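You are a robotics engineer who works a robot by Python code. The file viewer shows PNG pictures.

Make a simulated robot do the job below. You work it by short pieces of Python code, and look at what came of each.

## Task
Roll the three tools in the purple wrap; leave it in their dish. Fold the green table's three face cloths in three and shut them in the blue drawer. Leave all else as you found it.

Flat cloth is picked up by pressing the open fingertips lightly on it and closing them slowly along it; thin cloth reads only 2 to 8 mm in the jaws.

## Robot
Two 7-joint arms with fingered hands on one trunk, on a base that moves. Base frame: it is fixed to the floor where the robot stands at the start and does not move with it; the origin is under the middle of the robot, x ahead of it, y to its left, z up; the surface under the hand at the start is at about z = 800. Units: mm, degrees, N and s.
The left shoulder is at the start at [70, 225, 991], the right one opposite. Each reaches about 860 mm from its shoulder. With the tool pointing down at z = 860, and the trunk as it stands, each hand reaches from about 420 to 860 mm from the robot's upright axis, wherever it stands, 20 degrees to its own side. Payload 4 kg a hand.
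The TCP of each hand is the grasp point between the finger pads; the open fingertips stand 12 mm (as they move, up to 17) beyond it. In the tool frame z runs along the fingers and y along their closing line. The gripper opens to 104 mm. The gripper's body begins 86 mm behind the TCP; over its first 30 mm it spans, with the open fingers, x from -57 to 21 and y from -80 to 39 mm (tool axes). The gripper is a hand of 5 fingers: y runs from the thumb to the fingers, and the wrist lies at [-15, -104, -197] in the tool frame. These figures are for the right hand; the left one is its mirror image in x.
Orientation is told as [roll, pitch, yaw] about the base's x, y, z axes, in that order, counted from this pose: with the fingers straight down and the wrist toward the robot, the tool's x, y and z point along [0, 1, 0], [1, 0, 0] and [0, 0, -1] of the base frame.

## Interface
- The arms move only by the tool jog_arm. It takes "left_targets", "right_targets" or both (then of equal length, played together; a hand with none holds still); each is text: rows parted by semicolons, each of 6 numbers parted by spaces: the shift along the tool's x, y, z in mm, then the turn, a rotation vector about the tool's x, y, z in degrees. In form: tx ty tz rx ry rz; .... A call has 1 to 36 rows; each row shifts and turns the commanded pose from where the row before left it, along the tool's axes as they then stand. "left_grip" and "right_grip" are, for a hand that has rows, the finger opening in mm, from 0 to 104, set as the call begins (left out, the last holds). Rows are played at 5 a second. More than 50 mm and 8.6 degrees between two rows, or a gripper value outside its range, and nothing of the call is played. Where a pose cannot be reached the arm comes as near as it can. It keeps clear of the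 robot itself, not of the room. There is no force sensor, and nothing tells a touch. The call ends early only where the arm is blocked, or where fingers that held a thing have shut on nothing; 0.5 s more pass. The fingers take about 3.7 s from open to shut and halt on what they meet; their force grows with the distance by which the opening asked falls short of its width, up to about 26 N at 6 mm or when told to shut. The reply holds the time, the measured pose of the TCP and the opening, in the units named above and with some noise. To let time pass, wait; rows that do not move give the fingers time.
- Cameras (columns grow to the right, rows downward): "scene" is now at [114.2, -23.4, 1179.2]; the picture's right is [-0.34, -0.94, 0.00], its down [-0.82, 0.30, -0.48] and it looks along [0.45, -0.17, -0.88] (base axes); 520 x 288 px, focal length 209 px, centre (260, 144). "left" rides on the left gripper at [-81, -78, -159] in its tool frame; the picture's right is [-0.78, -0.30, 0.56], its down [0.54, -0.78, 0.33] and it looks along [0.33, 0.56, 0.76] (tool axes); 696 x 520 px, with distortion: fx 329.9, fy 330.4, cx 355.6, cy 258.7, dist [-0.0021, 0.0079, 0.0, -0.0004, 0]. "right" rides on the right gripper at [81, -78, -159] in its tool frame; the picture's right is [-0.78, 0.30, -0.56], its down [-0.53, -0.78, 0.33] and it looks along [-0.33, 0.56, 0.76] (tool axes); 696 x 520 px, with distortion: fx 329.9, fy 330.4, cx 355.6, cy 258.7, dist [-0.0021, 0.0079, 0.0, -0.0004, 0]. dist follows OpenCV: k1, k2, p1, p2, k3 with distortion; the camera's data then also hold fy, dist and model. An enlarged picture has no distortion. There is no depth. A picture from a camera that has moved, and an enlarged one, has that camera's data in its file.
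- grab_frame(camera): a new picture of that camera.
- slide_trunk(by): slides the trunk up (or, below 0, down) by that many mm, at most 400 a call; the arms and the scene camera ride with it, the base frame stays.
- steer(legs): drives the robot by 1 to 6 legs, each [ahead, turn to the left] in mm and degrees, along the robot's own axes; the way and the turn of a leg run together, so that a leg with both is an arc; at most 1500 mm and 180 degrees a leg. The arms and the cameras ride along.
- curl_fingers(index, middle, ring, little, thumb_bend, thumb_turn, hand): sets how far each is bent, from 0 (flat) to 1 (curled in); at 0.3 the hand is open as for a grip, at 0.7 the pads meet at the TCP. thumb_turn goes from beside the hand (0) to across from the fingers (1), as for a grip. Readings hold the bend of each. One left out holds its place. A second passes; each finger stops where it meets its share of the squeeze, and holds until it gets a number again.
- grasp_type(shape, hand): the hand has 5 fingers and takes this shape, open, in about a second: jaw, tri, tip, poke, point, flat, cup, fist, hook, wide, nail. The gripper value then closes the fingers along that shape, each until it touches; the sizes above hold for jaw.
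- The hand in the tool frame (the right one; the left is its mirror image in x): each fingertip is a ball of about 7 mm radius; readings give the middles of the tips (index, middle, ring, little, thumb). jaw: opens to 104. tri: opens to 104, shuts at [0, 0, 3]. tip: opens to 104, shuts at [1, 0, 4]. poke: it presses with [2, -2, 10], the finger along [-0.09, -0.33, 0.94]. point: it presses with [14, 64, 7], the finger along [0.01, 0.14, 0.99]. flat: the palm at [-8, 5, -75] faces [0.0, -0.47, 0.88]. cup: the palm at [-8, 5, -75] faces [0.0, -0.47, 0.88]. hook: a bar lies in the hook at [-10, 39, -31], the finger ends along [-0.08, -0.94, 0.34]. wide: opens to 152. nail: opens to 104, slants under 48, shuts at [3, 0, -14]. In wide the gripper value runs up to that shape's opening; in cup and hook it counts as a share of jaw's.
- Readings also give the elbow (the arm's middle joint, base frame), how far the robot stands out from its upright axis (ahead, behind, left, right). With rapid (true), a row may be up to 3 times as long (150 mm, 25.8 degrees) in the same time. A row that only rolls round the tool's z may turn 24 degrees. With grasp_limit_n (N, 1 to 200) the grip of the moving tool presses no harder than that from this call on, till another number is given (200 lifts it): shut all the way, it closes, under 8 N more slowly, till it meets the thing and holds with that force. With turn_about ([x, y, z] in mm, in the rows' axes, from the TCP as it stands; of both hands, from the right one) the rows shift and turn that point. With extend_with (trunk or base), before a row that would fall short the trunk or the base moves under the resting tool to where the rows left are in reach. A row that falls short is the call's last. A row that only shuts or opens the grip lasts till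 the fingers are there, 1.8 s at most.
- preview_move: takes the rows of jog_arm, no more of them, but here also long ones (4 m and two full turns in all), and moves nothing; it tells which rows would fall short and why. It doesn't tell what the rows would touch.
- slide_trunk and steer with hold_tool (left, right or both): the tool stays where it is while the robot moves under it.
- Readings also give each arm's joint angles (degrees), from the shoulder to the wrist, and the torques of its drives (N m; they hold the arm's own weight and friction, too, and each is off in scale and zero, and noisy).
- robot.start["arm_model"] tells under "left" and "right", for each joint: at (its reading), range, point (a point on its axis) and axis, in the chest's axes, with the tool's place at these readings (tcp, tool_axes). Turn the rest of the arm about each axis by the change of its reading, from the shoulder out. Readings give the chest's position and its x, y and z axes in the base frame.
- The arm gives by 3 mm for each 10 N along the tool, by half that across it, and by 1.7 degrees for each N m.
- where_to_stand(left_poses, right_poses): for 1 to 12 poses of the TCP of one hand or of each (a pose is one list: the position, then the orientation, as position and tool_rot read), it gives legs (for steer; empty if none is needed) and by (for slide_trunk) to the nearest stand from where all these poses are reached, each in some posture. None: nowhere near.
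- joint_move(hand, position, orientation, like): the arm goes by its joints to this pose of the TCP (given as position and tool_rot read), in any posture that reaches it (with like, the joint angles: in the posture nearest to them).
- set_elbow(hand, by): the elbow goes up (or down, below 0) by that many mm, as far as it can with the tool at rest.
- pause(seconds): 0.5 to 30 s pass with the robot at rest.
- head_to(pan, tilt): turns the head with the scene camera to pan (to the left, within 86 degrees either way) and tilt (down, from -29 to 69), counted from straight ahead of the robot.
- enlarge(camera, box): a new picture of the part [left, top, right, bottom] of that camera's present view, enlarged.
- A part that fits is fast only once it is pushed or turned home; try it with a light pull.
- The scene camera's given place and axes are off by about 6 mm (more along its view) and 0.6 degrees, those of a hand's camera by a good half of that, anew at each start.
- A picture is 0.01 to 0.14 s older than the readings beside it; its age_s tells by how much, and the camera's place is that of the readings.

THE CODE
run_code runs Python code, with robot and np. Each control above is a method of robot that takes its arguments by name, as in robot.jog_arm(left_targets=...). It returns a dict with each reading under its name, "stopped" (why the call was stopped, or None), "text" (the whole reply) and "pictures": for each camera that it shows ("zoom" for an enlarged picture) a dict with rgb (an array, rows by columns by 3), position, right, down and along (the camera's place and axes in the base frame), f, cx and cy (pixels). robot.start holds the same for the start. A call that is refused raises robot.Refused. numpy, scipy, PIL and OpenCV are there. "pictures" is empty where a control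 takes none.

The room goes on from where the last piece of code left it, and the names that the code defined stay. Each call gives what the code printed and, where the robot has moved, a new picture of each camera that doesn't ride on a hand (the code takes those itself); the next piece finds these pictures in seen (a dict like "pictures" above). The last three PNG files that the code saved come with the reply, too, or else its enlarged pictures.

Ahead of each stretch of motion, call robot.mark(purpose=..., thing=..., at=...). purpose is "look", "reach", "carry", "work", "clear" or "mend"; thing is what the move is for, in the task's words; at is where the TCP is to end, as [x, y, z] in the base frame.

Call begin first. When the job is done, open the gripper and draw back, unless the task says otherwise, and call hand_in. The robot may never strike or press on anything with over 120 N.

Request:
begin()

```text
The code runs in /workdir/runs/start0.
time_s: 0.0
left_position: [493.2, 120.4, 872.5]
left_tool_rot: [-0.1, 0.1, 0.0]
left_gripper_width: 103.7
left_shape: jaw
left_bend: [0.3, 0.3, 0.3, 0.3, 0.3, 0.97]
left_fingertips: [[-6.5, 58.1, 2.7], [11.0, 58.6, 4.3], [28.0, 60.0, 0.2], [42.7, 57.7, -18.9], [0.2, -58.9, 1.8]]
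left_joint angles: [82.8, 40.0, -66.0, 123.1, 58.7, -101.1, 72.8]
left_joint torques: [11.86, -0.15, 7.49, -0.13, -0.94, 0.15, 0.09]
left_elbow: [333.0, 423.0, 966.0]
right_position: [414.4, -319.0, 843.0]
right_tool_rot: [0.0, 0.0, 0.0]
right_gripper_width: 103.7
right_shape: jaw
right_bend: [0.3, 0.3, 0.3, 0.3, 0.3, 0.97]
right_fingertips: [[5.9, 57.9, 3.5], [-10.5, 58.4, 3.9], [-27.6, 59.2, -0.2], [-42.1, 56.6, -19.3], [-0.1, -59.3, 1.9]]
right_joint angles: [20.6, 81.5, -5.1, 137.9, -111.8, 81.9, -131.4]
right_joint torques: [6.41, 11.17, 5.64, 0.19, -0.44, -0.35, 0.14]
right_elbow: [106.0, -551.0, 951.0]
trunk travel left (down, up): [-486.0, 454.0]
robot x, y, heading: [-1.3, -1.4, 0.0]
stands out: [570.0, 270.0, 500.0, 620.0]
chest position: [0.1, 0.0, 991.2]
chest axes: [[1.0, 0.0, -0.0001], [0.0, 1.0, 0.0001], [0.0001, -0.0001, 1.0]]
head pan, tilt: [-20.0, 61.2]
at 0 s; pictures: scene
```

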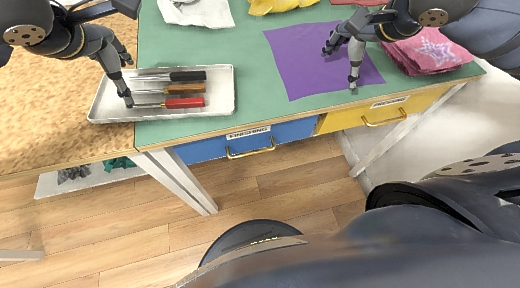

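```python
import json
from PIL import Image
print(robot.start.keys())
print(robot.start['arm_model'])
def save(p,name,scale=1):
    im=Image.fromarray(p['rgb'].astype('uint8'))
    if scale!=1: im=im.resize((im.width*scale,im.height*scale),Image.LANCZOS)
    im.save(name)
r=robot.grab_frame(camera='scene'); S0=r['pictures']['scene']
print({k:v for k,v in S0.items() if k!='rgb'})
save(S0,'s0.png',3)
r=robot.grab_frame(camera='left'); L0=r['pictures']['left']; save(L0,'l0.png')
r=robot.grab_frame(camera='right'); R0=r['pictures']['right']; save(R0,'r0.png')
print({k:v for k,v in R0.items() if k!='rgb'})
```

```text
dict_keys(['stopped', 'text', 'time_s', 'left_position', 'left_tool_rot', 'left_gripper_width', 'left_shape', 'left_bend', 'left_fingertips', 'left_joint angles', 'left_joint torques', 'left_elbow', 'right_position', 'right_tool_rot', 'right_gripper_width', 'right_shape', 'right_bend', 'right_fingertips', 'right_joint angles', 'right_joint torques', 'right_elbow', 'trunk travel left (down, up)', 'robot x, y, heading', 'stands out', 'chest position', 'chest axes', 'head pan, tilt', 'pictures', 'arm_model'])
{'left': {'at': [82.76, 40.02, -65.97, 123.11, 58.66, -101.07, 72.83], 'range': [[-66.0, 170.0], [-23.0, 147.0], [-147.0, 147.0], [2.0, 144.0], [-164.0, 164.0], [-115.0, 115.0], [-172.0, 172.0]], 'point': [[69.9, 155.1, 0.1], [69.9, 225.1, 0.1], [145.1, 288.7, -9.5], [333.2, 423.3, -25.2], [364.4, 333.5, 9.5], [388.8, 135.9, 78.9], [421.9, 135.8, 34.9]], 'axis': [[0.0, -1.0, 0.0001], [0.1259, 0.0001, 0.992], [-0.7597, -0.6431, 0.0965], [0.1448, -0.3119, -0.939], [-0.1159, 0.9371, -0.3292], [-0.7639, -0.2959, -0.5734], [-0.6007, 0.0016, 0.7995]], 'slides': [False, False, False, False, False, False, False], 'tcp': [493.0, 120.5, -118.5], 'tool_axes': [[0.0003,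 1.0, -0.0017], [1.0, -0.0003, -0.0014], [-0.0014, -0.0017, -1.0]]}, 'right': {'at': [20.55, 81.52, -5.12, 137.88, -111.77, 81.87, -131.36], 'range': [[-66.0, 170.0], [-23.0, 147.0], [-147.0, 147.0], [2.0, 144.0], [-164.0, 164.0], [-115.0, 115.0], [-172.0, 172.0]], 'point': [[69.9, -154.9, 0.1], [69.9, -224.9, 0.1], [75.0, -322.8, -13.6], [106.2, -551.1, -40.1], [181.5, -490.5, -10.1], [309.6, -333.9, 49.3], [342.8, -333.9, 5.4]], 'axis': [[0.0, -1.0, 0.0001], [-0.9363, 0.0, -0.3512], [0.0518, -0.9891, -0.138], [-0.2624, -0.1468, 0.9537], [0.6078, 0.7425, 0.2815], [-0.5988, 0.6614, -0.4517], [0.6023, 0.0001, -0.7983]], 'slides': [False, False, False, False, False, False, False], 'tcp': [414.2, -318.9, -147.9], 'tool_axes': [[0.0005, 1.0, 0.0005], [1.0, -0.0005, 0.0006], [0.0006, 0.0005, -1.0]]}}
{'position': array([ 114.2,  -23.4, 1179.2]), 'right': array([-0.3424, -0.9396,  0.    ]), 'down': array([-0.8231,  0.3   , -0.4823]), 'along': array([ 0.4531, -0.1651, -0.876 ]), 'f': 208.7, 'cx': 260.0, 'cy': 144.0, 'age_s': 0.051}
{'position': array([ 335.4, -237.3, 1001.5]), 'right': array([ 0.2955, -0.7762,  0.5569]), 'down': array([-0.7771, -0.5344, -0.3325]), 'along': array([ 0.5557, -0.3345, -0.7611]), 'f': 329.9, 'cx': 355.6, 'cy': 258.7, 'fy': 330.4, 'dist': array([-0.0021,  0.0079,  0.    , -0.0004,  0.    ]), 'model': 'radial', 'age_s': 0.028}
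at 0 s; pictures: s0.png, l0.png, r0.png
```

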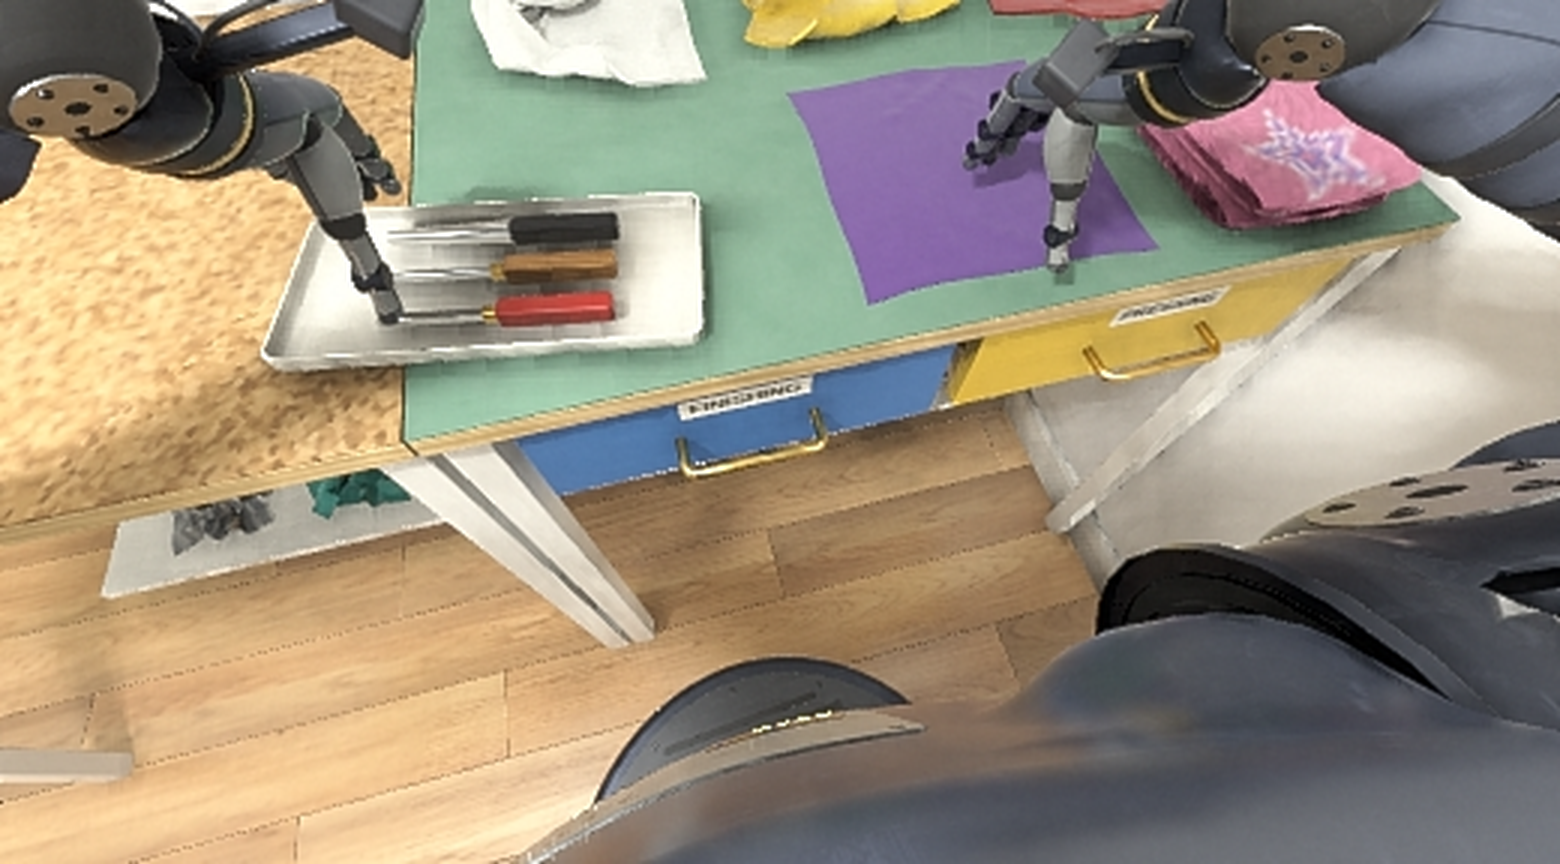

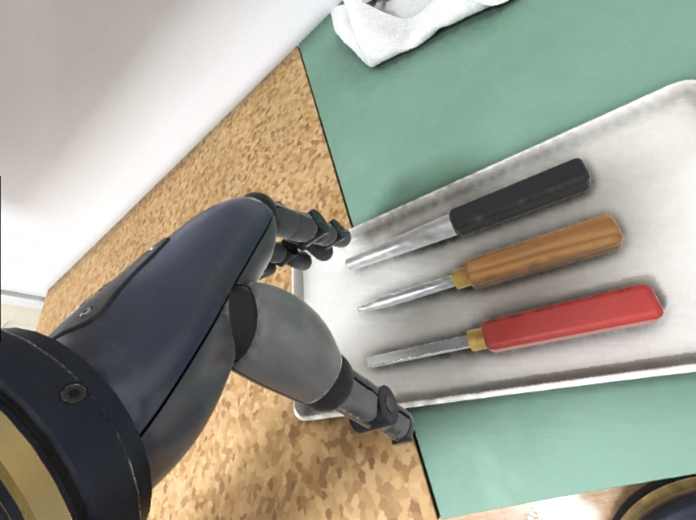

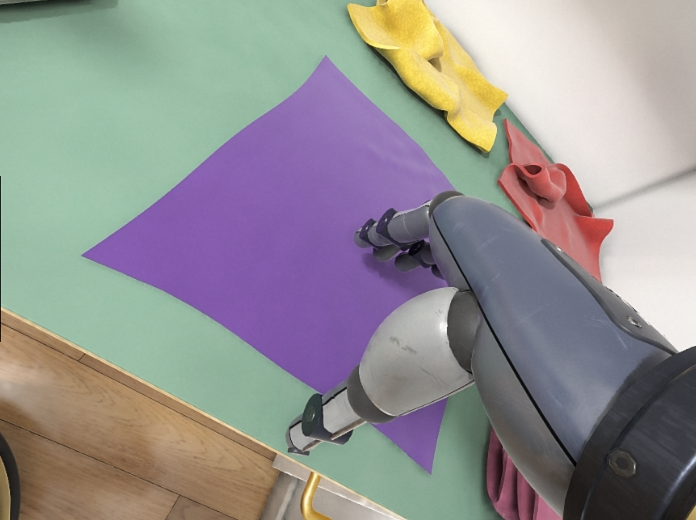

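```python
robot.mark(purpose='look',thing='green table and face cloths',at=[414,-319,843])
r=robot.head_to(pan=-20,tilt=35)
print(r['text'])
r=robot.grab_frame(camera='scene'); S1=r['pictures']['scene']
print({k:v for k,v in S1.items() if k!='rgb'})
save(S1,'s1.png',3)
```

```text
time_s: 1.3
left_position: [493.2, 120.5, 872.5]
left_tool_rot: [-0.1, 0.1, 0.0]
left_gripper_width: 103.7
left_shape: jaw
left_bend: [0.3, 0.3, 0.3, 0.3, 0.3, 0.97]
left_fingertips: [[-6.5, 58.1, 2.7], [11.0, 58.6, 4.3], [28.0, 60.0, 0.2], [42.7, 57.7, -18.9], [0.2, -58.9, 1.8]]
left_joint angles: [82.8, 40.0, -66.0, 123.1, 58.7, -101.1, 72.8]
left_joint torques: [11.51, 0.05, 7.57, -0.48, -0.96, 0.22, 0.11]
left_elbow: [333.0, 423.0, 966.0]
right_position: [414.4, -319.0, 843.0]
right_tool_rot: [0.0, 0.0, 0.0]
right_gripper_width: 103.7
right_shape: jaw
right_bend: [0.3, 0.3, 0.3, 0.3, 0.3, 0.97]
right_fingertips: [[5.9, 57.9, 3.5], [-10.5, 58.4, 3.9], [-27.6, 59.2, -0.2], [-42.1, 56.6, -19.3], [-0.1, -59.3, 1.9]]
right_joint angles: [20.6, 81.5, -5.1, 137.9, -111.8, 81.9, -131.4]
right_joint torques: [6.38, 11.18, 5.61, 0.18, -0.45, -0.35, 0.16]
right_elbow: [106.0, -551.0, 951.0]
trunk travel left (down, up): [-486.0, 454.0]
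robot x, y, heading: [-1.3, -1.4, 0.0]
stands out: [570.0, 270.0, 500.0, 620.0]
chest position: [0.1, 0.0, 991.2]
chest axes: [[1.0, 0.0, -0.0001], [0.0, 1.0, 0.0001], [0.0001, -0.0001, 1.0]]
head pan, tilt: [-20.0, 34.9]
{'position': array([ 137.4,  -31.8, 1216.8]), 'right': array([-0.3424, -0.9396,  0.    ]), 'down': array([-0.538 ,  0.1961, -0.8198]), 'along': array([ 0.7702, -0.2807, -0.5727]), 'f': 208.7, 'cx': 260.0, 'cy': 144.0, 'age_s': 0.049}
at 1 s; pictures: scene, s1.png
```

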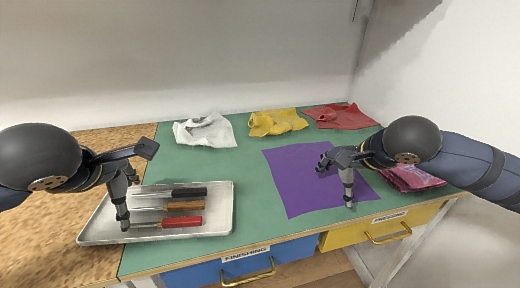

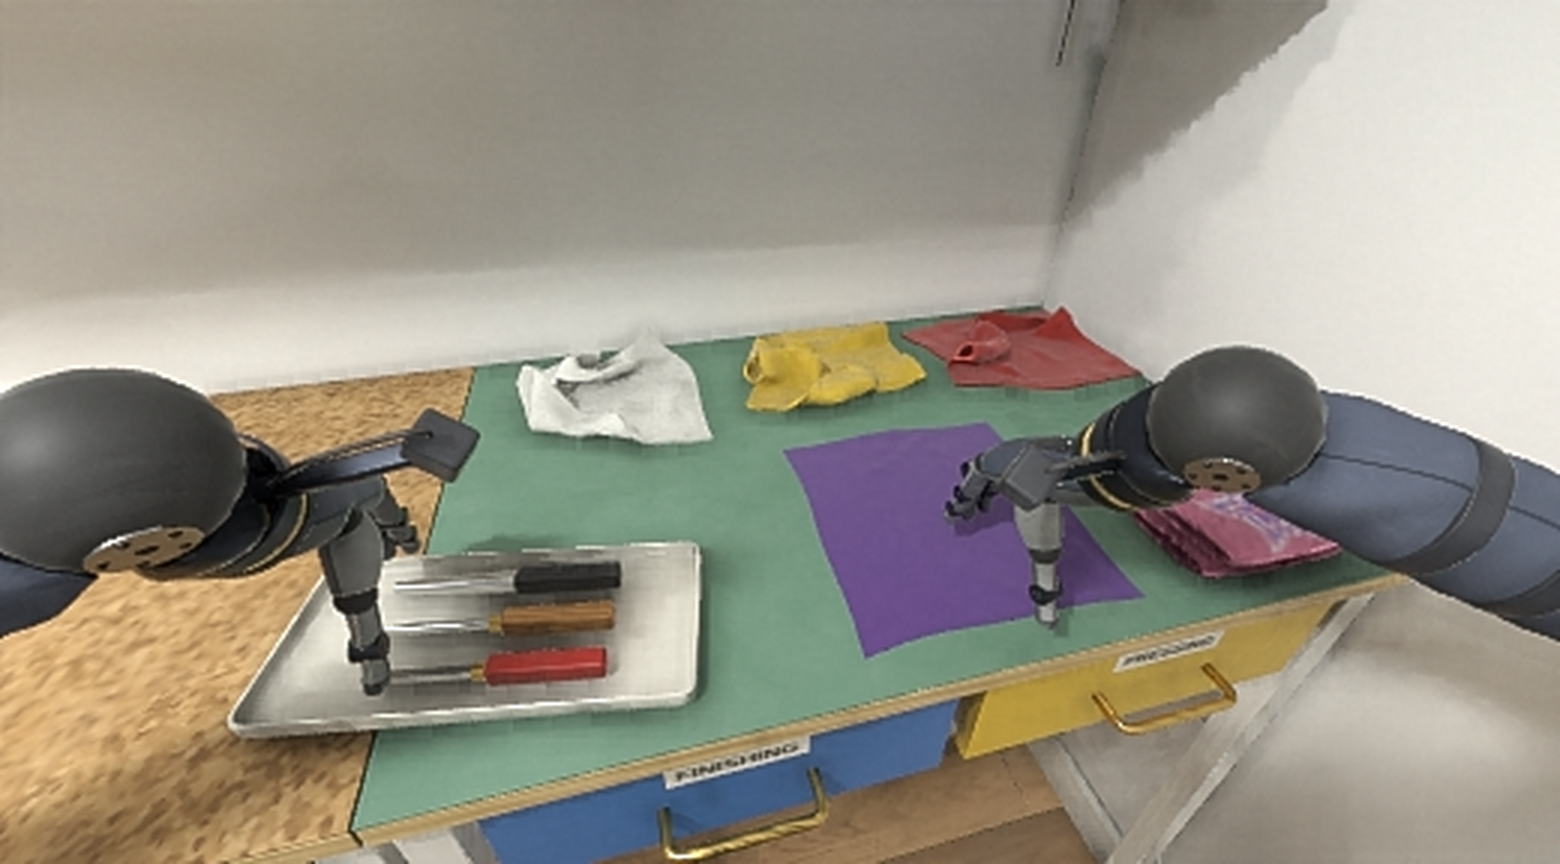

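```python
import cv2
from scipy.spatial.transform import Rotation as Rot
from PIL import ImageDraw
def ray(p,u,v):
    fy=p.get('fy',p['f'])
    if 'dist' in p and p['dist'] is not None:
        K=np.array([[p['f'],0,p['cx']],[0,fy,p['cy']],[0,0,1.]])
        x,y=cv2.undistortPoints(np.array([[[u,v]]],float),K,np.array(p['dist'],float))[0,0]
    else:
        x=(u-p['cx'])/p['f']; y=(v-p['cy'])/fy
    d=np.array(p['along'])+x*np.array(p['right'])+y*np.array(p['down'])
    return d/np.linalg.norm(d)
def hit(p,u,v,z=800):
    d=ray(p,u,v); o=np.array(p['position']); return o+d*(z-o[2])/d[2]
def proj(p,P):
    P=np.atleast_2d(np.array(P,float))-np.array(p['position'])
    zc=P@np.array(p['along']); x=P@np.array(p['right'])/zc; y=P@np.array(p['down'])/zc
    fy=p.get('fy',p['f'])
    if 'dist' in p and p['dist'] is not None:
        k1,k2,p1,p2,k3=p['dist']; r2=x*x+y*y; c=1+k1*r2+k2*r2**2+k3*r2**3
        x,y=x*c+2*p1*x*y+p2*(r2+2*x*x), y*c+p1*(r2+2*y*y)+2*p2*x*y
    uv=np.stack([x*p['f']+p['cx'],y*fy+p['cy']],1)
    uv[zc<=0]=-1e4
    return uv
def tri(*obs):
    A=np.zeros((3,3));b=np.zeros(3);L=[]
    for p,u,v in obs:
        d=ray(p,u,v);o=np.array(p['position']);M=np.eye(3)-np.outer(d,d);A+=M;b+=M@o;L.append((M,o))
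    X=np.linalg.solve(A,b)
    return X.round(1),[round(float(np.linalg.norm(M@(X-o))),1) for M,o in L]
def topdown(p,xr,yr,z=800,s=1.0,name=None,grid=50):
    # image up = +x, image left = +y
    H=int((xr[1]-xr[0])*s);W=int((yr[1]-yr[0])*s)
    xs=xr[1]-(np.arange(H)+.5)/s; ys=yr[1]-(np.arange(W)+.5)/s
    X,Y=np.meshgrid(xs,ys,indexing='ij')
    uv=proj(p,np.stack([X.ravel(),Y.ravel(),np.full(X.size,z)],1)).astype('float32')
    im=cv2.remap(p['rgb'].astype('uint8'),uv[:,0].reshape(H,W),uv[:,1].reshape(H,W),cv2.INTER_CUBIC)
    raw=im.copy()
    if name:
        I=Image.fromarray(im); d=ImageDraw.Draw(I,'RGBA')
        for x in range(int(np.ceil(xr[0]/grid))*grid,int(xr[1])+1,grid):
            v=(xr[1]-x)*s; d.line([0,v,W,v],fill=(255,255,255,70)); d.text((2,v),str(x),fill=(255,0,0,255))
        for y in range(int(np.ceil(yr[0]/grid))*grid,int(yr[1])+1,grid):
            u=(yr[1]-y)*s; d.line([u,0,u,H],fill=(255,255,255,70)); d.text((u+2,2),str(y),fill=(255,0,0,255))
        I.save(name)
    return raw
def zoom(box,cam='scene',name=None):
    r=robot.enlarge(camera=cam,box=box); p=r['pictures']['zoom']
    if name: save(p,name)
    return p
Z1=zoom([160,90,390,220],name='z1.png')
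print(Z1['rgb'].shape,{k:v for k,v in Z1.items() if k!='rgb'})
topdown(S1,(250,950),(-850,350),800,1.2,'t1.png')
print('wrap corner near-left',tri((S1,866/3,657/3),(R0,82,255),(S0,869/3,304/3)))
print('wrap corner far-left',tri((S1,784/3,451/3),(R0,326,55),(S0,789/3,94/3)))
print('wrap corner near-right',tri((S1,1144/3,596/3),(R0,431,475),(S0,1159/3,247/3)))
```

```text
(288, 520, 3) {'position': array([ 137.4,  -31.8, 1216.8]), 'right': array([-0.3424, -0.9396,  0.    ]), 'down': array([-0.538 ,  0.1961, -0.8198]), 'along': array([ 0.7702, -0.2807, -0.5727]), 'f': 462.4, 'cx': 226.8, 'cy': 119.6, 'age_s': 0.049}
wrap corner near-left (array([ 383.1, -190.1,  815.4]), [1.2, 1.3, 1.9])
wrap corner far-left (array([ 631.1, -218.4,  823.6]), [2.1, 0.2, 2.1])
wrap corner near-right (array([ 361.3, -436.3,  807.4]), [0.9, 1.8, 2.7])
at 1 s; pictures: z1.png, t1.png
```

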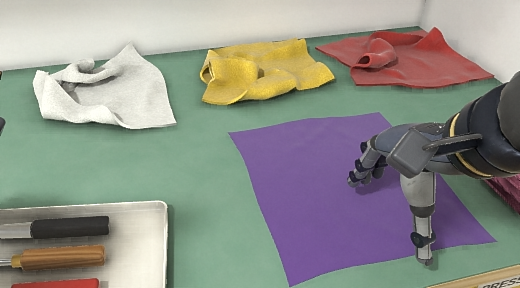

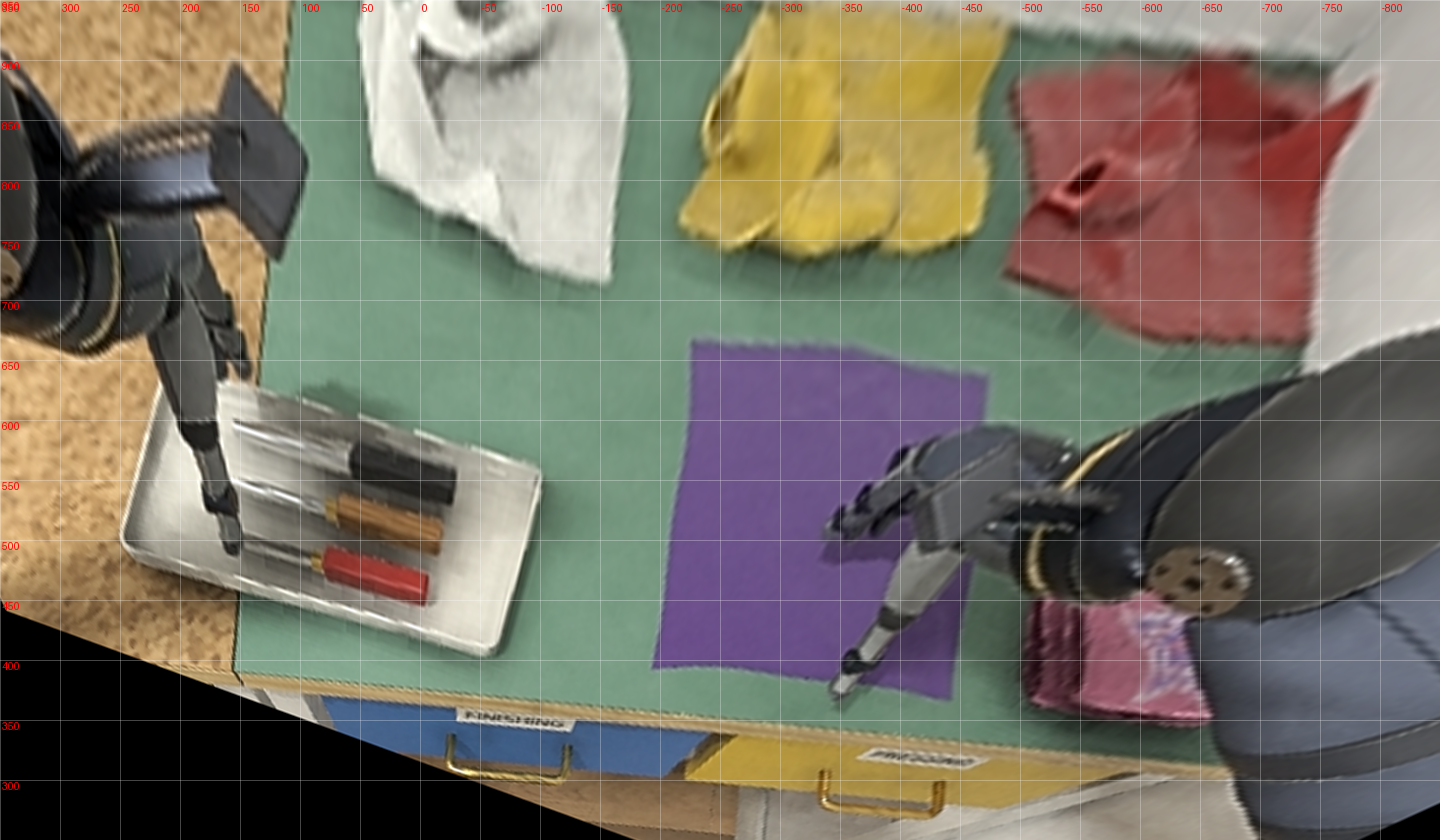

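```python
Zw=zoom([160,103,247,152]); save(Zw,'zw.png',2)
Zy=zoom([235,98,322,146]); save(Zy,'zy.png',2)
Zr=zoom([297,93,384,141]); save(Zr,'zr.png',2)
```

```text
at 1 s; pictures: zw.png, zy.png, zr.png
```

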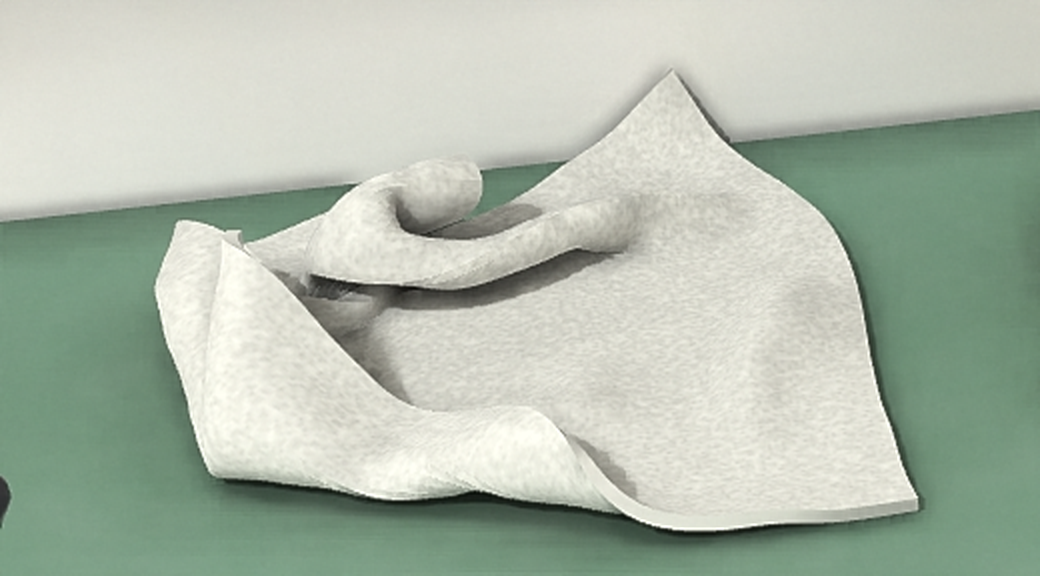

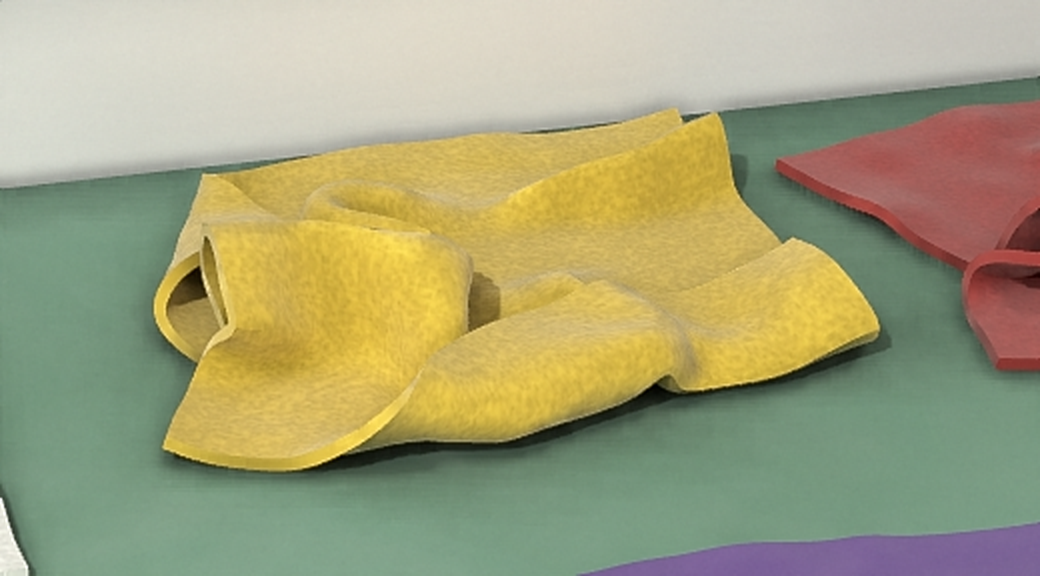

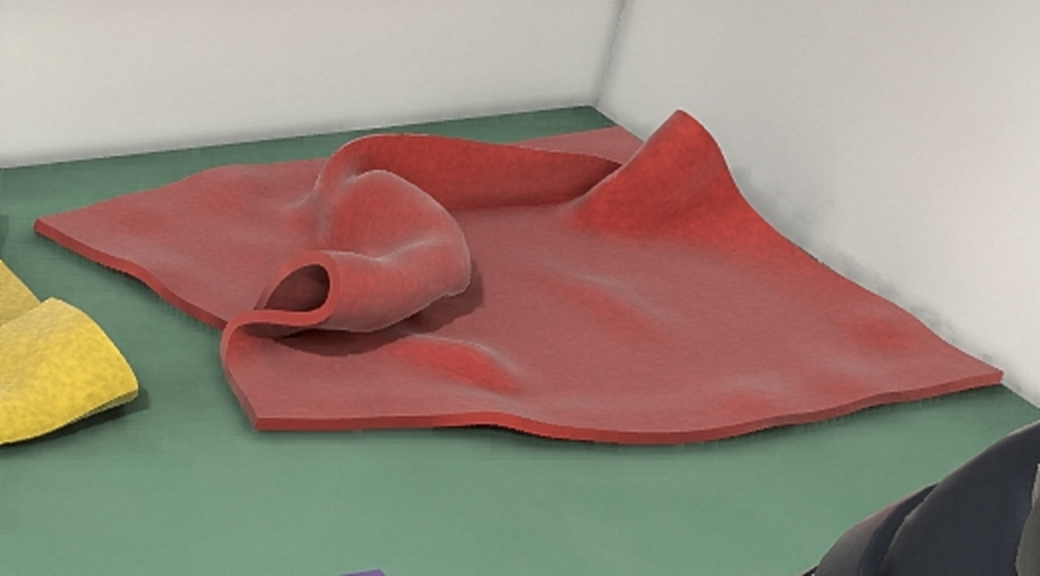

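```python
Zd=zoom([70,165,245,262]); save(Zd,'zd.png',2)
Zh=zoom([150,210,330,288]); save(Zh,'zh.png',2)
Zp=zoom([250,130,430,230]); save(Zp,'zp.png',2)
```

```text
at 1 s; pictures: zd.png, zh.png, zp.png
```

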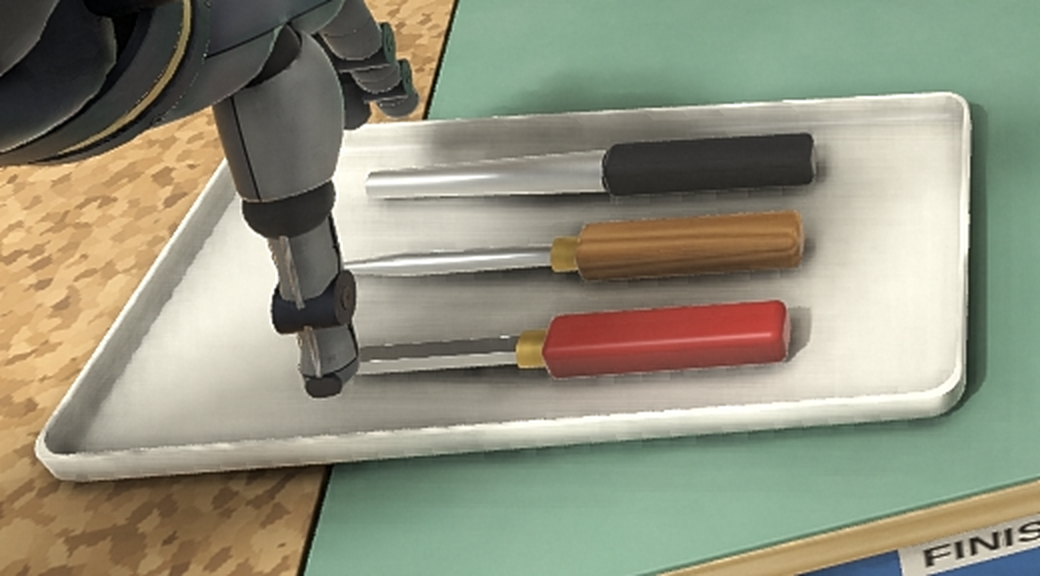

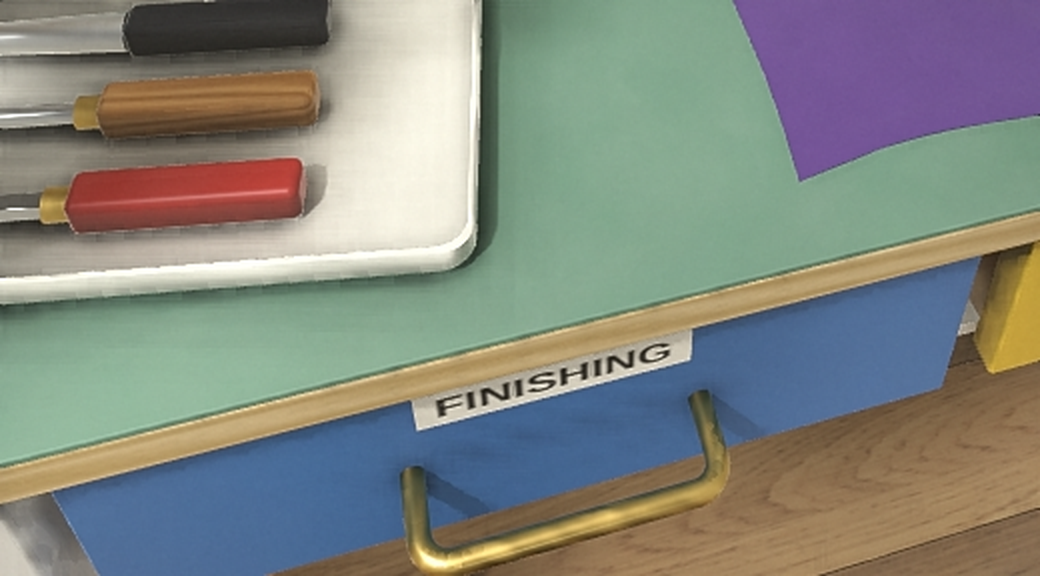

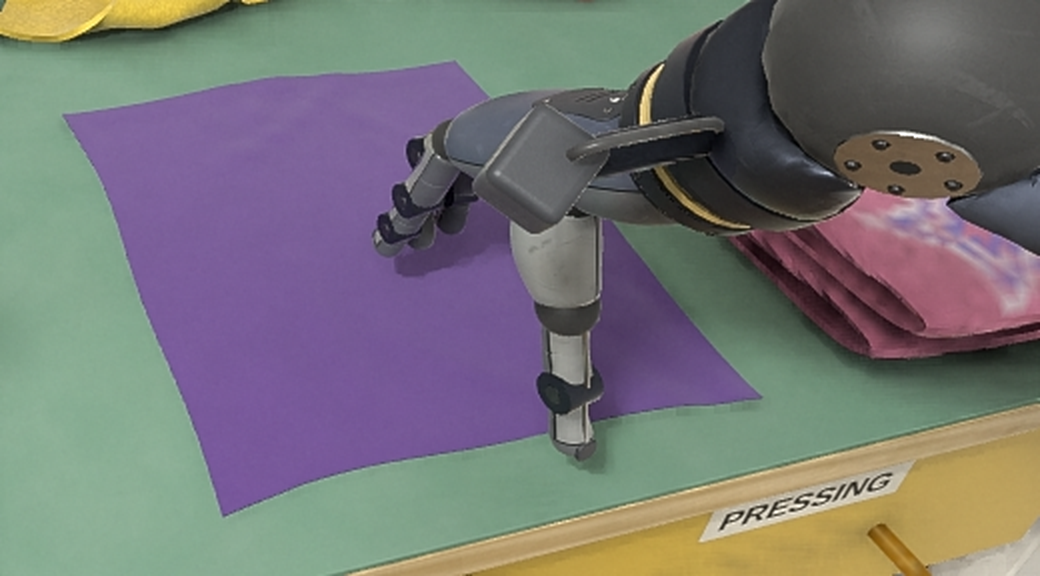

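```python
print('seam front corner',tri((S1,353/3,826/3),(L0,438,517),(S0,404/3,440/3)))
print('red ferrule',tri((Zd,531/2,349/2),(L0,476,340)))
print('wood ferrule',tri((Zd,565/2,254/2),(L0,461,278)))
print('black tip',tri((Zd,367/2,184/2),(L0,347,264)))
print('red end',tri((Zd,786/2,330/2),(L0,658,302)))
print('wrap nl',tri((Zp,223/2,516/2),(R0,82,255)))
print('wrap fl',tri((Zp,63/2,115/2),(R0,326,55)))
print('wrap nr',tri((Zp,762/2,398/2),(R0,431,475)))
print('seam back',tri((S1,473/3,366/3),(L0,297,47)))
for P in [[414.4-59.3,-319-0.1,843-1.9],[414.4+57.9,-319+5.9,843-3.5]]:
    print(proj(Zp,P)*2,proj(R0,P))
print(proj(Zd,[493.2-58.9,120.6,872.5-1.8])*2)
ZR=zoom([240,330,440,480],'right'); save(ZR,'zr0.png',1)
print(ZR['rgb'].shape,proj(ZR,[414.4-59.3,-319-0.1,843-1.9]))
topdown(L0,(350,700),(-150,300),820,2.5,'tl.png')
topdown(R0,(300,700),(-500,-100),815,2.5,'tr.png')
```

```text
seam front corner (array([390.8, 149.7, 802.1]), [2.5, 1.6, 1.0])
red ferrule (array([467.5,  77.7, 816.1]), [2.3, 2.3])
wood ferrule (array([507. ,  66.2, 817.8]), [2.2, 2.2])
black tip (array([574.4, 144.6, 814.5]), [2.3, 2.3])
red end (array([444.4, -10. , 816.4]), [1.8, 1.8])
wrap nl (array([ 384.6, -188.9,  811.6]), [0.8, 0.8])
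wrap fl (array([ 641.8, -217.8,  817.6]), [0.2, 0.2])
wrap nr (array([ 362.5, -440.7,  801.3]), [0.6, 0.6])
seam back (array([1030.7,  110.5,  779.6]), [1.0, 1.0])
[[566.05528478 429.5680113 ]] [[314.3962501  427.09909973]]
[[384.52221091 241.4165442 ]] [[368.91664616 241.03978846]]
[[338.52588608 371.74781025]]
(517, 696, 3) [[259.28441584 334.97388644]]
at 1 s; pictures: zr0.png, tl.png, tr.png
```

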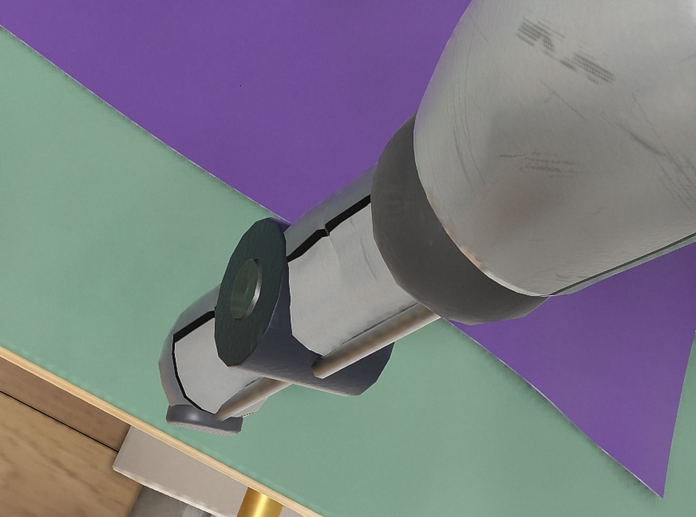

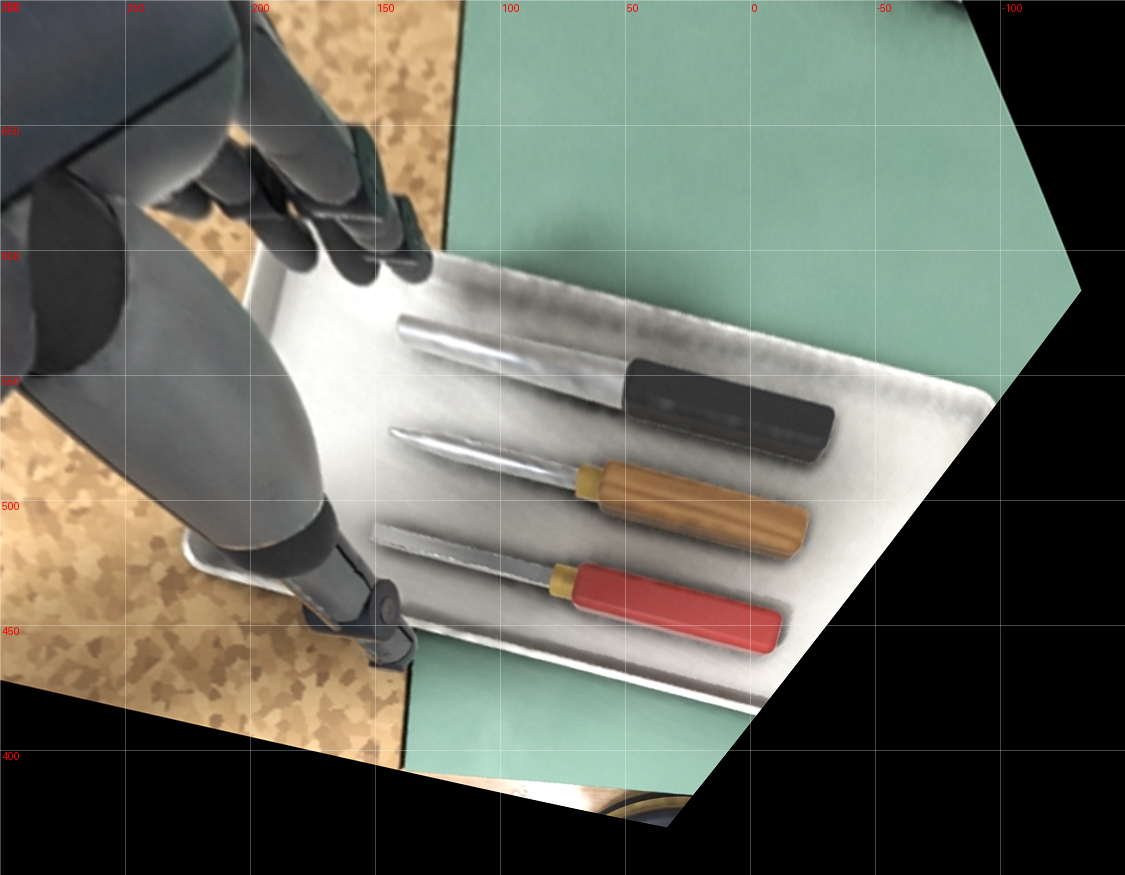

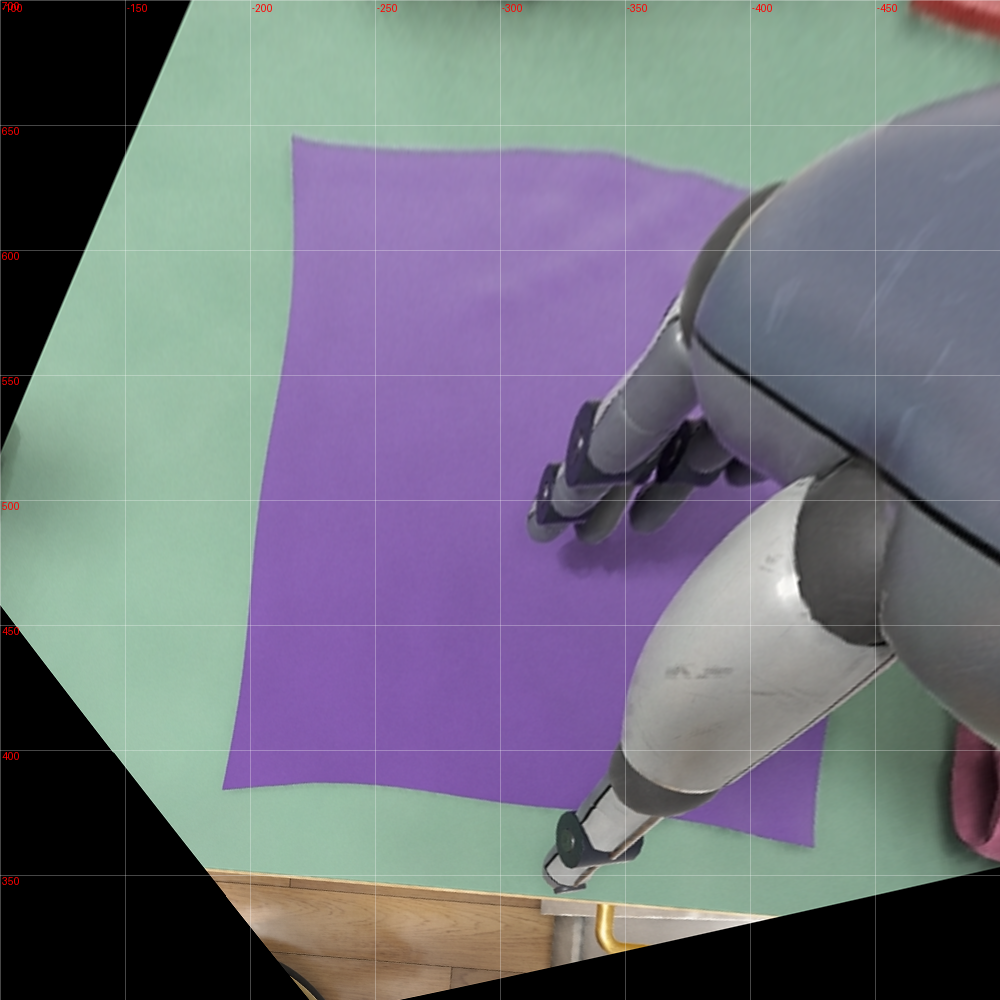

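```python
import time
ZT=803
print('front-left',hit(S0,404/3,440/3,ZT),hit(S1,353/3,826/3,ZT))
print('front-right',hit(S0,1460/3,215/3,ZT))
print('back-right',hit(Zr,592/2,105/2,ZT),'wall pt',hit(Zr,1039/2,408/2,ZT))
print('back-left',hit(S1,473/3,366/3,ZT))
print('edge pts R0',hit(R0,1,308,ZT),hit(R0,380,503,ZT))
print('wall-floor',hit(S0,1050/3,500/3,0),hit(S0,1095/3,590/3,0),hit(S0,1105/3,560/3,0))
print('base front',hit(S0,790/3,657/3,200),hit(S0,790/3,657/3,300),hit(S0,790/3,657/3,100))
print('leg foot',hit(S0,630/3,645/3,0),hit(S0,1060/3,530/3,0))
AM=robot.start['arm_model']
def FK(side,q,full=False):
    m=AM[side]; R=np.eye(3); t=np.zeros(3); pts=[];axs=[]
    for i in range(7):
        p=np.array(m['point'][i]);a=np.array(m['axis'][i]);a=a/np.linalg.norm(a)
        pts.append(R@p+t);axs.append(R@a)
        Ri=Rot.from_rotvec(a*np.radians(q[i]-m['at'][i])).as_matrix()
        t=R@(p-Ri@p)+t; R=R@Ri
    P=R@np.array(m['tcp'])+t; A=R@np.array(m['tool_axes']).T
    return (P,A,np.array(pts),np.array(axs)) if full else (P,A)
R00=np.array([[0,1,0],[1,0,0],[0,0,-1.]]).T
def RM(rpy): return Rot.from_euler('xyz',rpy,degrees=True).as_matrix()@R00
def RPY(R): return Rot.from_matrix(R@R00.T).as_euler('xyz',degrees=True)
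print(FK('right',[0,0,0,0,0,0,0],True)[2].round(0))
r=robot.preview_move(right_targets='350 45 -30 0 0 13')
print(r['text'])
```

```text
front-left [390.62992396 148.46164654 803.        ] [390.24185565 151.99388735 803.        ]
front-right [ 308.71208512 -707.80674392  803.        ]
back-right [ 887.96918122 -754.46604373  803.        ] wall pt [ 636.72446995 -730.46805366  803.        ]
back-left [983.92673489 103.79759608 803.        ]
edge pts R0 [ 353.23948221 -178.87880906  803.        ] [ 336.1566754  -399.05374478  803.        ]
wall-floor [ 388.61588293 -706.38314164    0.        ] [ 200.62029387 -687.77208194    0.        ] [ 243.77156613 -739.07569627    0.        ]
base front [255.88911445 -90.86555679 200.        ] [241.4192294  -83.97569192 300.        ] [270.35899951 -97.75542166 100.        ]
leg foot [403.43574838 160.34641867   0.        ] [ 326.29544896 -690.57877443    0.        ]
[[  70. -155.    0.]
 [  70. -225.    0.]
 [  70. -225.  -99.]
 [  90. -225. -330.]
 [  70. -225. -429.]
 [  70. -225. -640.]
 [  70. -225. -695.]]
every row is in reach
right fingertips at the last pose, as now bent (base frame): [[517.0, 24.0, 870.0], [514.0, 7.0, 869.0], [511.0, -10.0, 873.0], [505.0, -24.0, 892.0], [402.0, 44.0, 871.0]]
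at 1 s; pictures: scene
```

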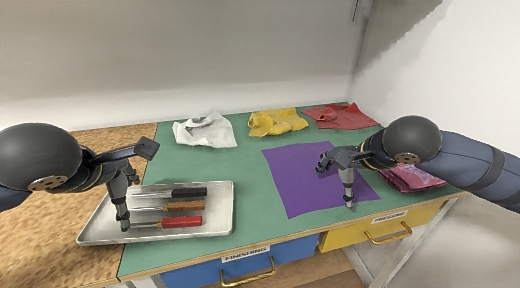

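```python
from scipy.spatial.transform import Slerp
from scipy.interpolate import PchipInterpolator
from scipy.optimize import least_squares
ST={}
def upd(r):
    for k,v in r.items():
        if k not in('pictures','text'): ST[k]=v
    return r
upd(robot.grab_frame(camera='scene'))
CMD={}
def meas(s): return np.array(ST[s+'_position'],float),RM(ST[s+'_tool_rot'])
def sync(*ss):
    for s in (ss or ('left','right')): CMD[s]=meas(s)
sync()
def show(*ss):
    for s in (ss or ('left','right')):
        p,R=meas(s)
        print(s,'pos',p,'rot',ST[s+'_tool_rot'],'err',(p-CMD[s][0]).round(1),'w',ST[s+'_gripper_width'],'elbow',ST[s+'_elbow'],'q',ST[s+'_joint angles'])
    print('t',ST['time_s'],'stopped',ST['stopped'])
def tips(s):
    p,R=meas(s); return (p+np.array(ST[s+'_fingertips'])@R.T).round(1)
def asR(o): 
    o=np.array(o,float); return o if o.shape==(3,3) else RM(o)
def plan(wps,speed=40,rs=7.5):
    """wps: {side:[(pos,ori),...]} equal lengths; speed mm/row, scalar or per leg. gives {side:[(p,R)...]}"""
    sides=list(wps); n=len(wps[sides[0]])
    sp=speed if hasattr(speed,'__len__') else [speed]*n
    P={s:np.array([CMD[s][0]]+[np.array(w[0],float) for w in wps[s]]) for s in sides}
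    Rs={s:Rot.from_matrix([CMD[s][1]]+[asR(w[1]) for w in wps[s]]) for s in sides}
    T=[0]
    for i in range(n):
        d=max(max(np.linalg.norm(P[s][i+1]-P[s][i])/sp[i],np.degrees((Rs[s][i].inv()*Rs[s][i+1]).magnitude())/rs) for s in sides)
        T.append(T[-1]+max(d,0.3))
    T=np.array(T); N=int(np.ceil(T[-1]))
    while True:
        ts=np.linspace(0,T[-1],N+1); out={}; ok=True
        for s in sides:
            pp=PchipInterpolator(T,P[s])(ts); rr=Slerp(T,Rs[s])(np.clip(ts,0,T[-1]))
            if np.linalg.norm(np.diff(pp,axis=0),axis=1).max()>49 or np.degrees((rr[:-1].inv()*rr[1:]).magnitude()).max()>8.4: ok=False
            out[s]=list(zip(pp[1:],rr[1:].as_matrix()))
        if ok: return out
        N+=1
def rows(p0,R0,seq):
    o=[]
    for p,R in seq:
        t=R0.T@(p-p0); w=np.degrees(Rot.from_matrix(R0.T@R).as_rotvec())
        o.append(' '.join('%.3f'%x for x in list(t)+list(w))); p0,R0=p,R
    return '; '.join(o)
def play(seqs,grip=None,limit=None,preview=False,**kw):
    N=len(next(iter(seqs.values())))
    if preview:
        st=max(1,int(np.ceil(N/36))); idx=list(range(N-1,-1,-st))[::-1]
        r=robot.preview_move(**{s+'_targets':rows(*CMD[s],[seqs[s][i] for i in idx]) for s in seqs}); print(N,'rows:',r['text']); return r
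    for i in range(0,N,36):
        a={s+'_targets':rows(*CMD[s],seqs[s][i:i+36]) for s in seqs}
        if grip and i==0:
            for s,g in grip.items(): a[s+'_grip']=g
        if limit and i==0: a['grasp_limit_n']=limit
        r=upd(robot.jog_arm(**a,**kw))
        for s in seqs: CMD[s]=seqs[s][i:i+36][-1]
        if r['stopped']:
            print('STOPPED',r['stopped']); sync(*seqs); return r
    return r
def go(L=None,R=None,speed=40,grip=None,limit=None,preview=False,rs=7.5,**kw):
    w={}
    if L: w['left']=L
    if R: w['right']=R
    return play(plan(w,speed,rs),grip,limit,preview,**kw)
def hold(grip,n=1,limit=None):
    return play({s:[CMD[s]]*n for s in grip},grip,limit)
def pic(cam,name=None,scale=1):
    r=upd(robot.grab_frame(camera=cam)); p=r['pictures'][cam]
    if name: save(p,name,scale)
    return p
def IKall(side,P,R,base=(0,0,0),cz=991,n=24,seed=0):
    Rb=Rot.from_euler('z',base[2],degrees=True).as_matrix(); o=np.array([base[0],base[1],cz])
    Pc=Rb.T@(np.array(P)-o); Rc=Rb.T@asR(R); rg=np.array(AM[side]['range']); rng=np.random.default_rng(seed); out=[]
    def f(q):
        p,A=FK(side,q); return np.r_[p-Pc,200*Rot.from_matrix(A@Rc.T).as_rotvec()]
    for k in range(n):
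        s=least_squares(f,rng.uniform(rg[:,0]+5,rg[:,1]-5),bounds=(rg[:,0]+2,rg[:,1]-2),max_nfev=40)
        if s.cost<1: out.append((s.x.round(0),(Rb@FK(side,s.x,True)[2][3]+o).round(0)))
    return sorted(out,key=lambda a:a[1][2])
t=time.time()
for side,P,o in [('left',[400,-220,815],[0,0,-25]),('right',[385,-415,815],[0,0,15]),('left',[550,-370,820],[0,0,-5])]:
    print(side,P,o)
    for q,e in IKall(side,P,o,(0,0,-25),1141,n=8): print('  ',q,e)
print(time.time()-t)
```

```text
Traceback (most recent call last):
  File "code8", line 15, in <module>
    sync()
    ~~~~^^
  File "code8", line 14, in sync
    for s in (ss or ('left','right')): CMD[s]=meas(s)
                                              ~~~~^^^
  File "code8", line 12, in meas
    def meas(s): return np.array(ST[s+'_position'],float),RM(ST[s+'_tool_rot'])
                                 ~~^^^^^^^^^^^^^^^
KeyError: 'left_position'
at 1 s; pictures: none, as the robot has not moved
```

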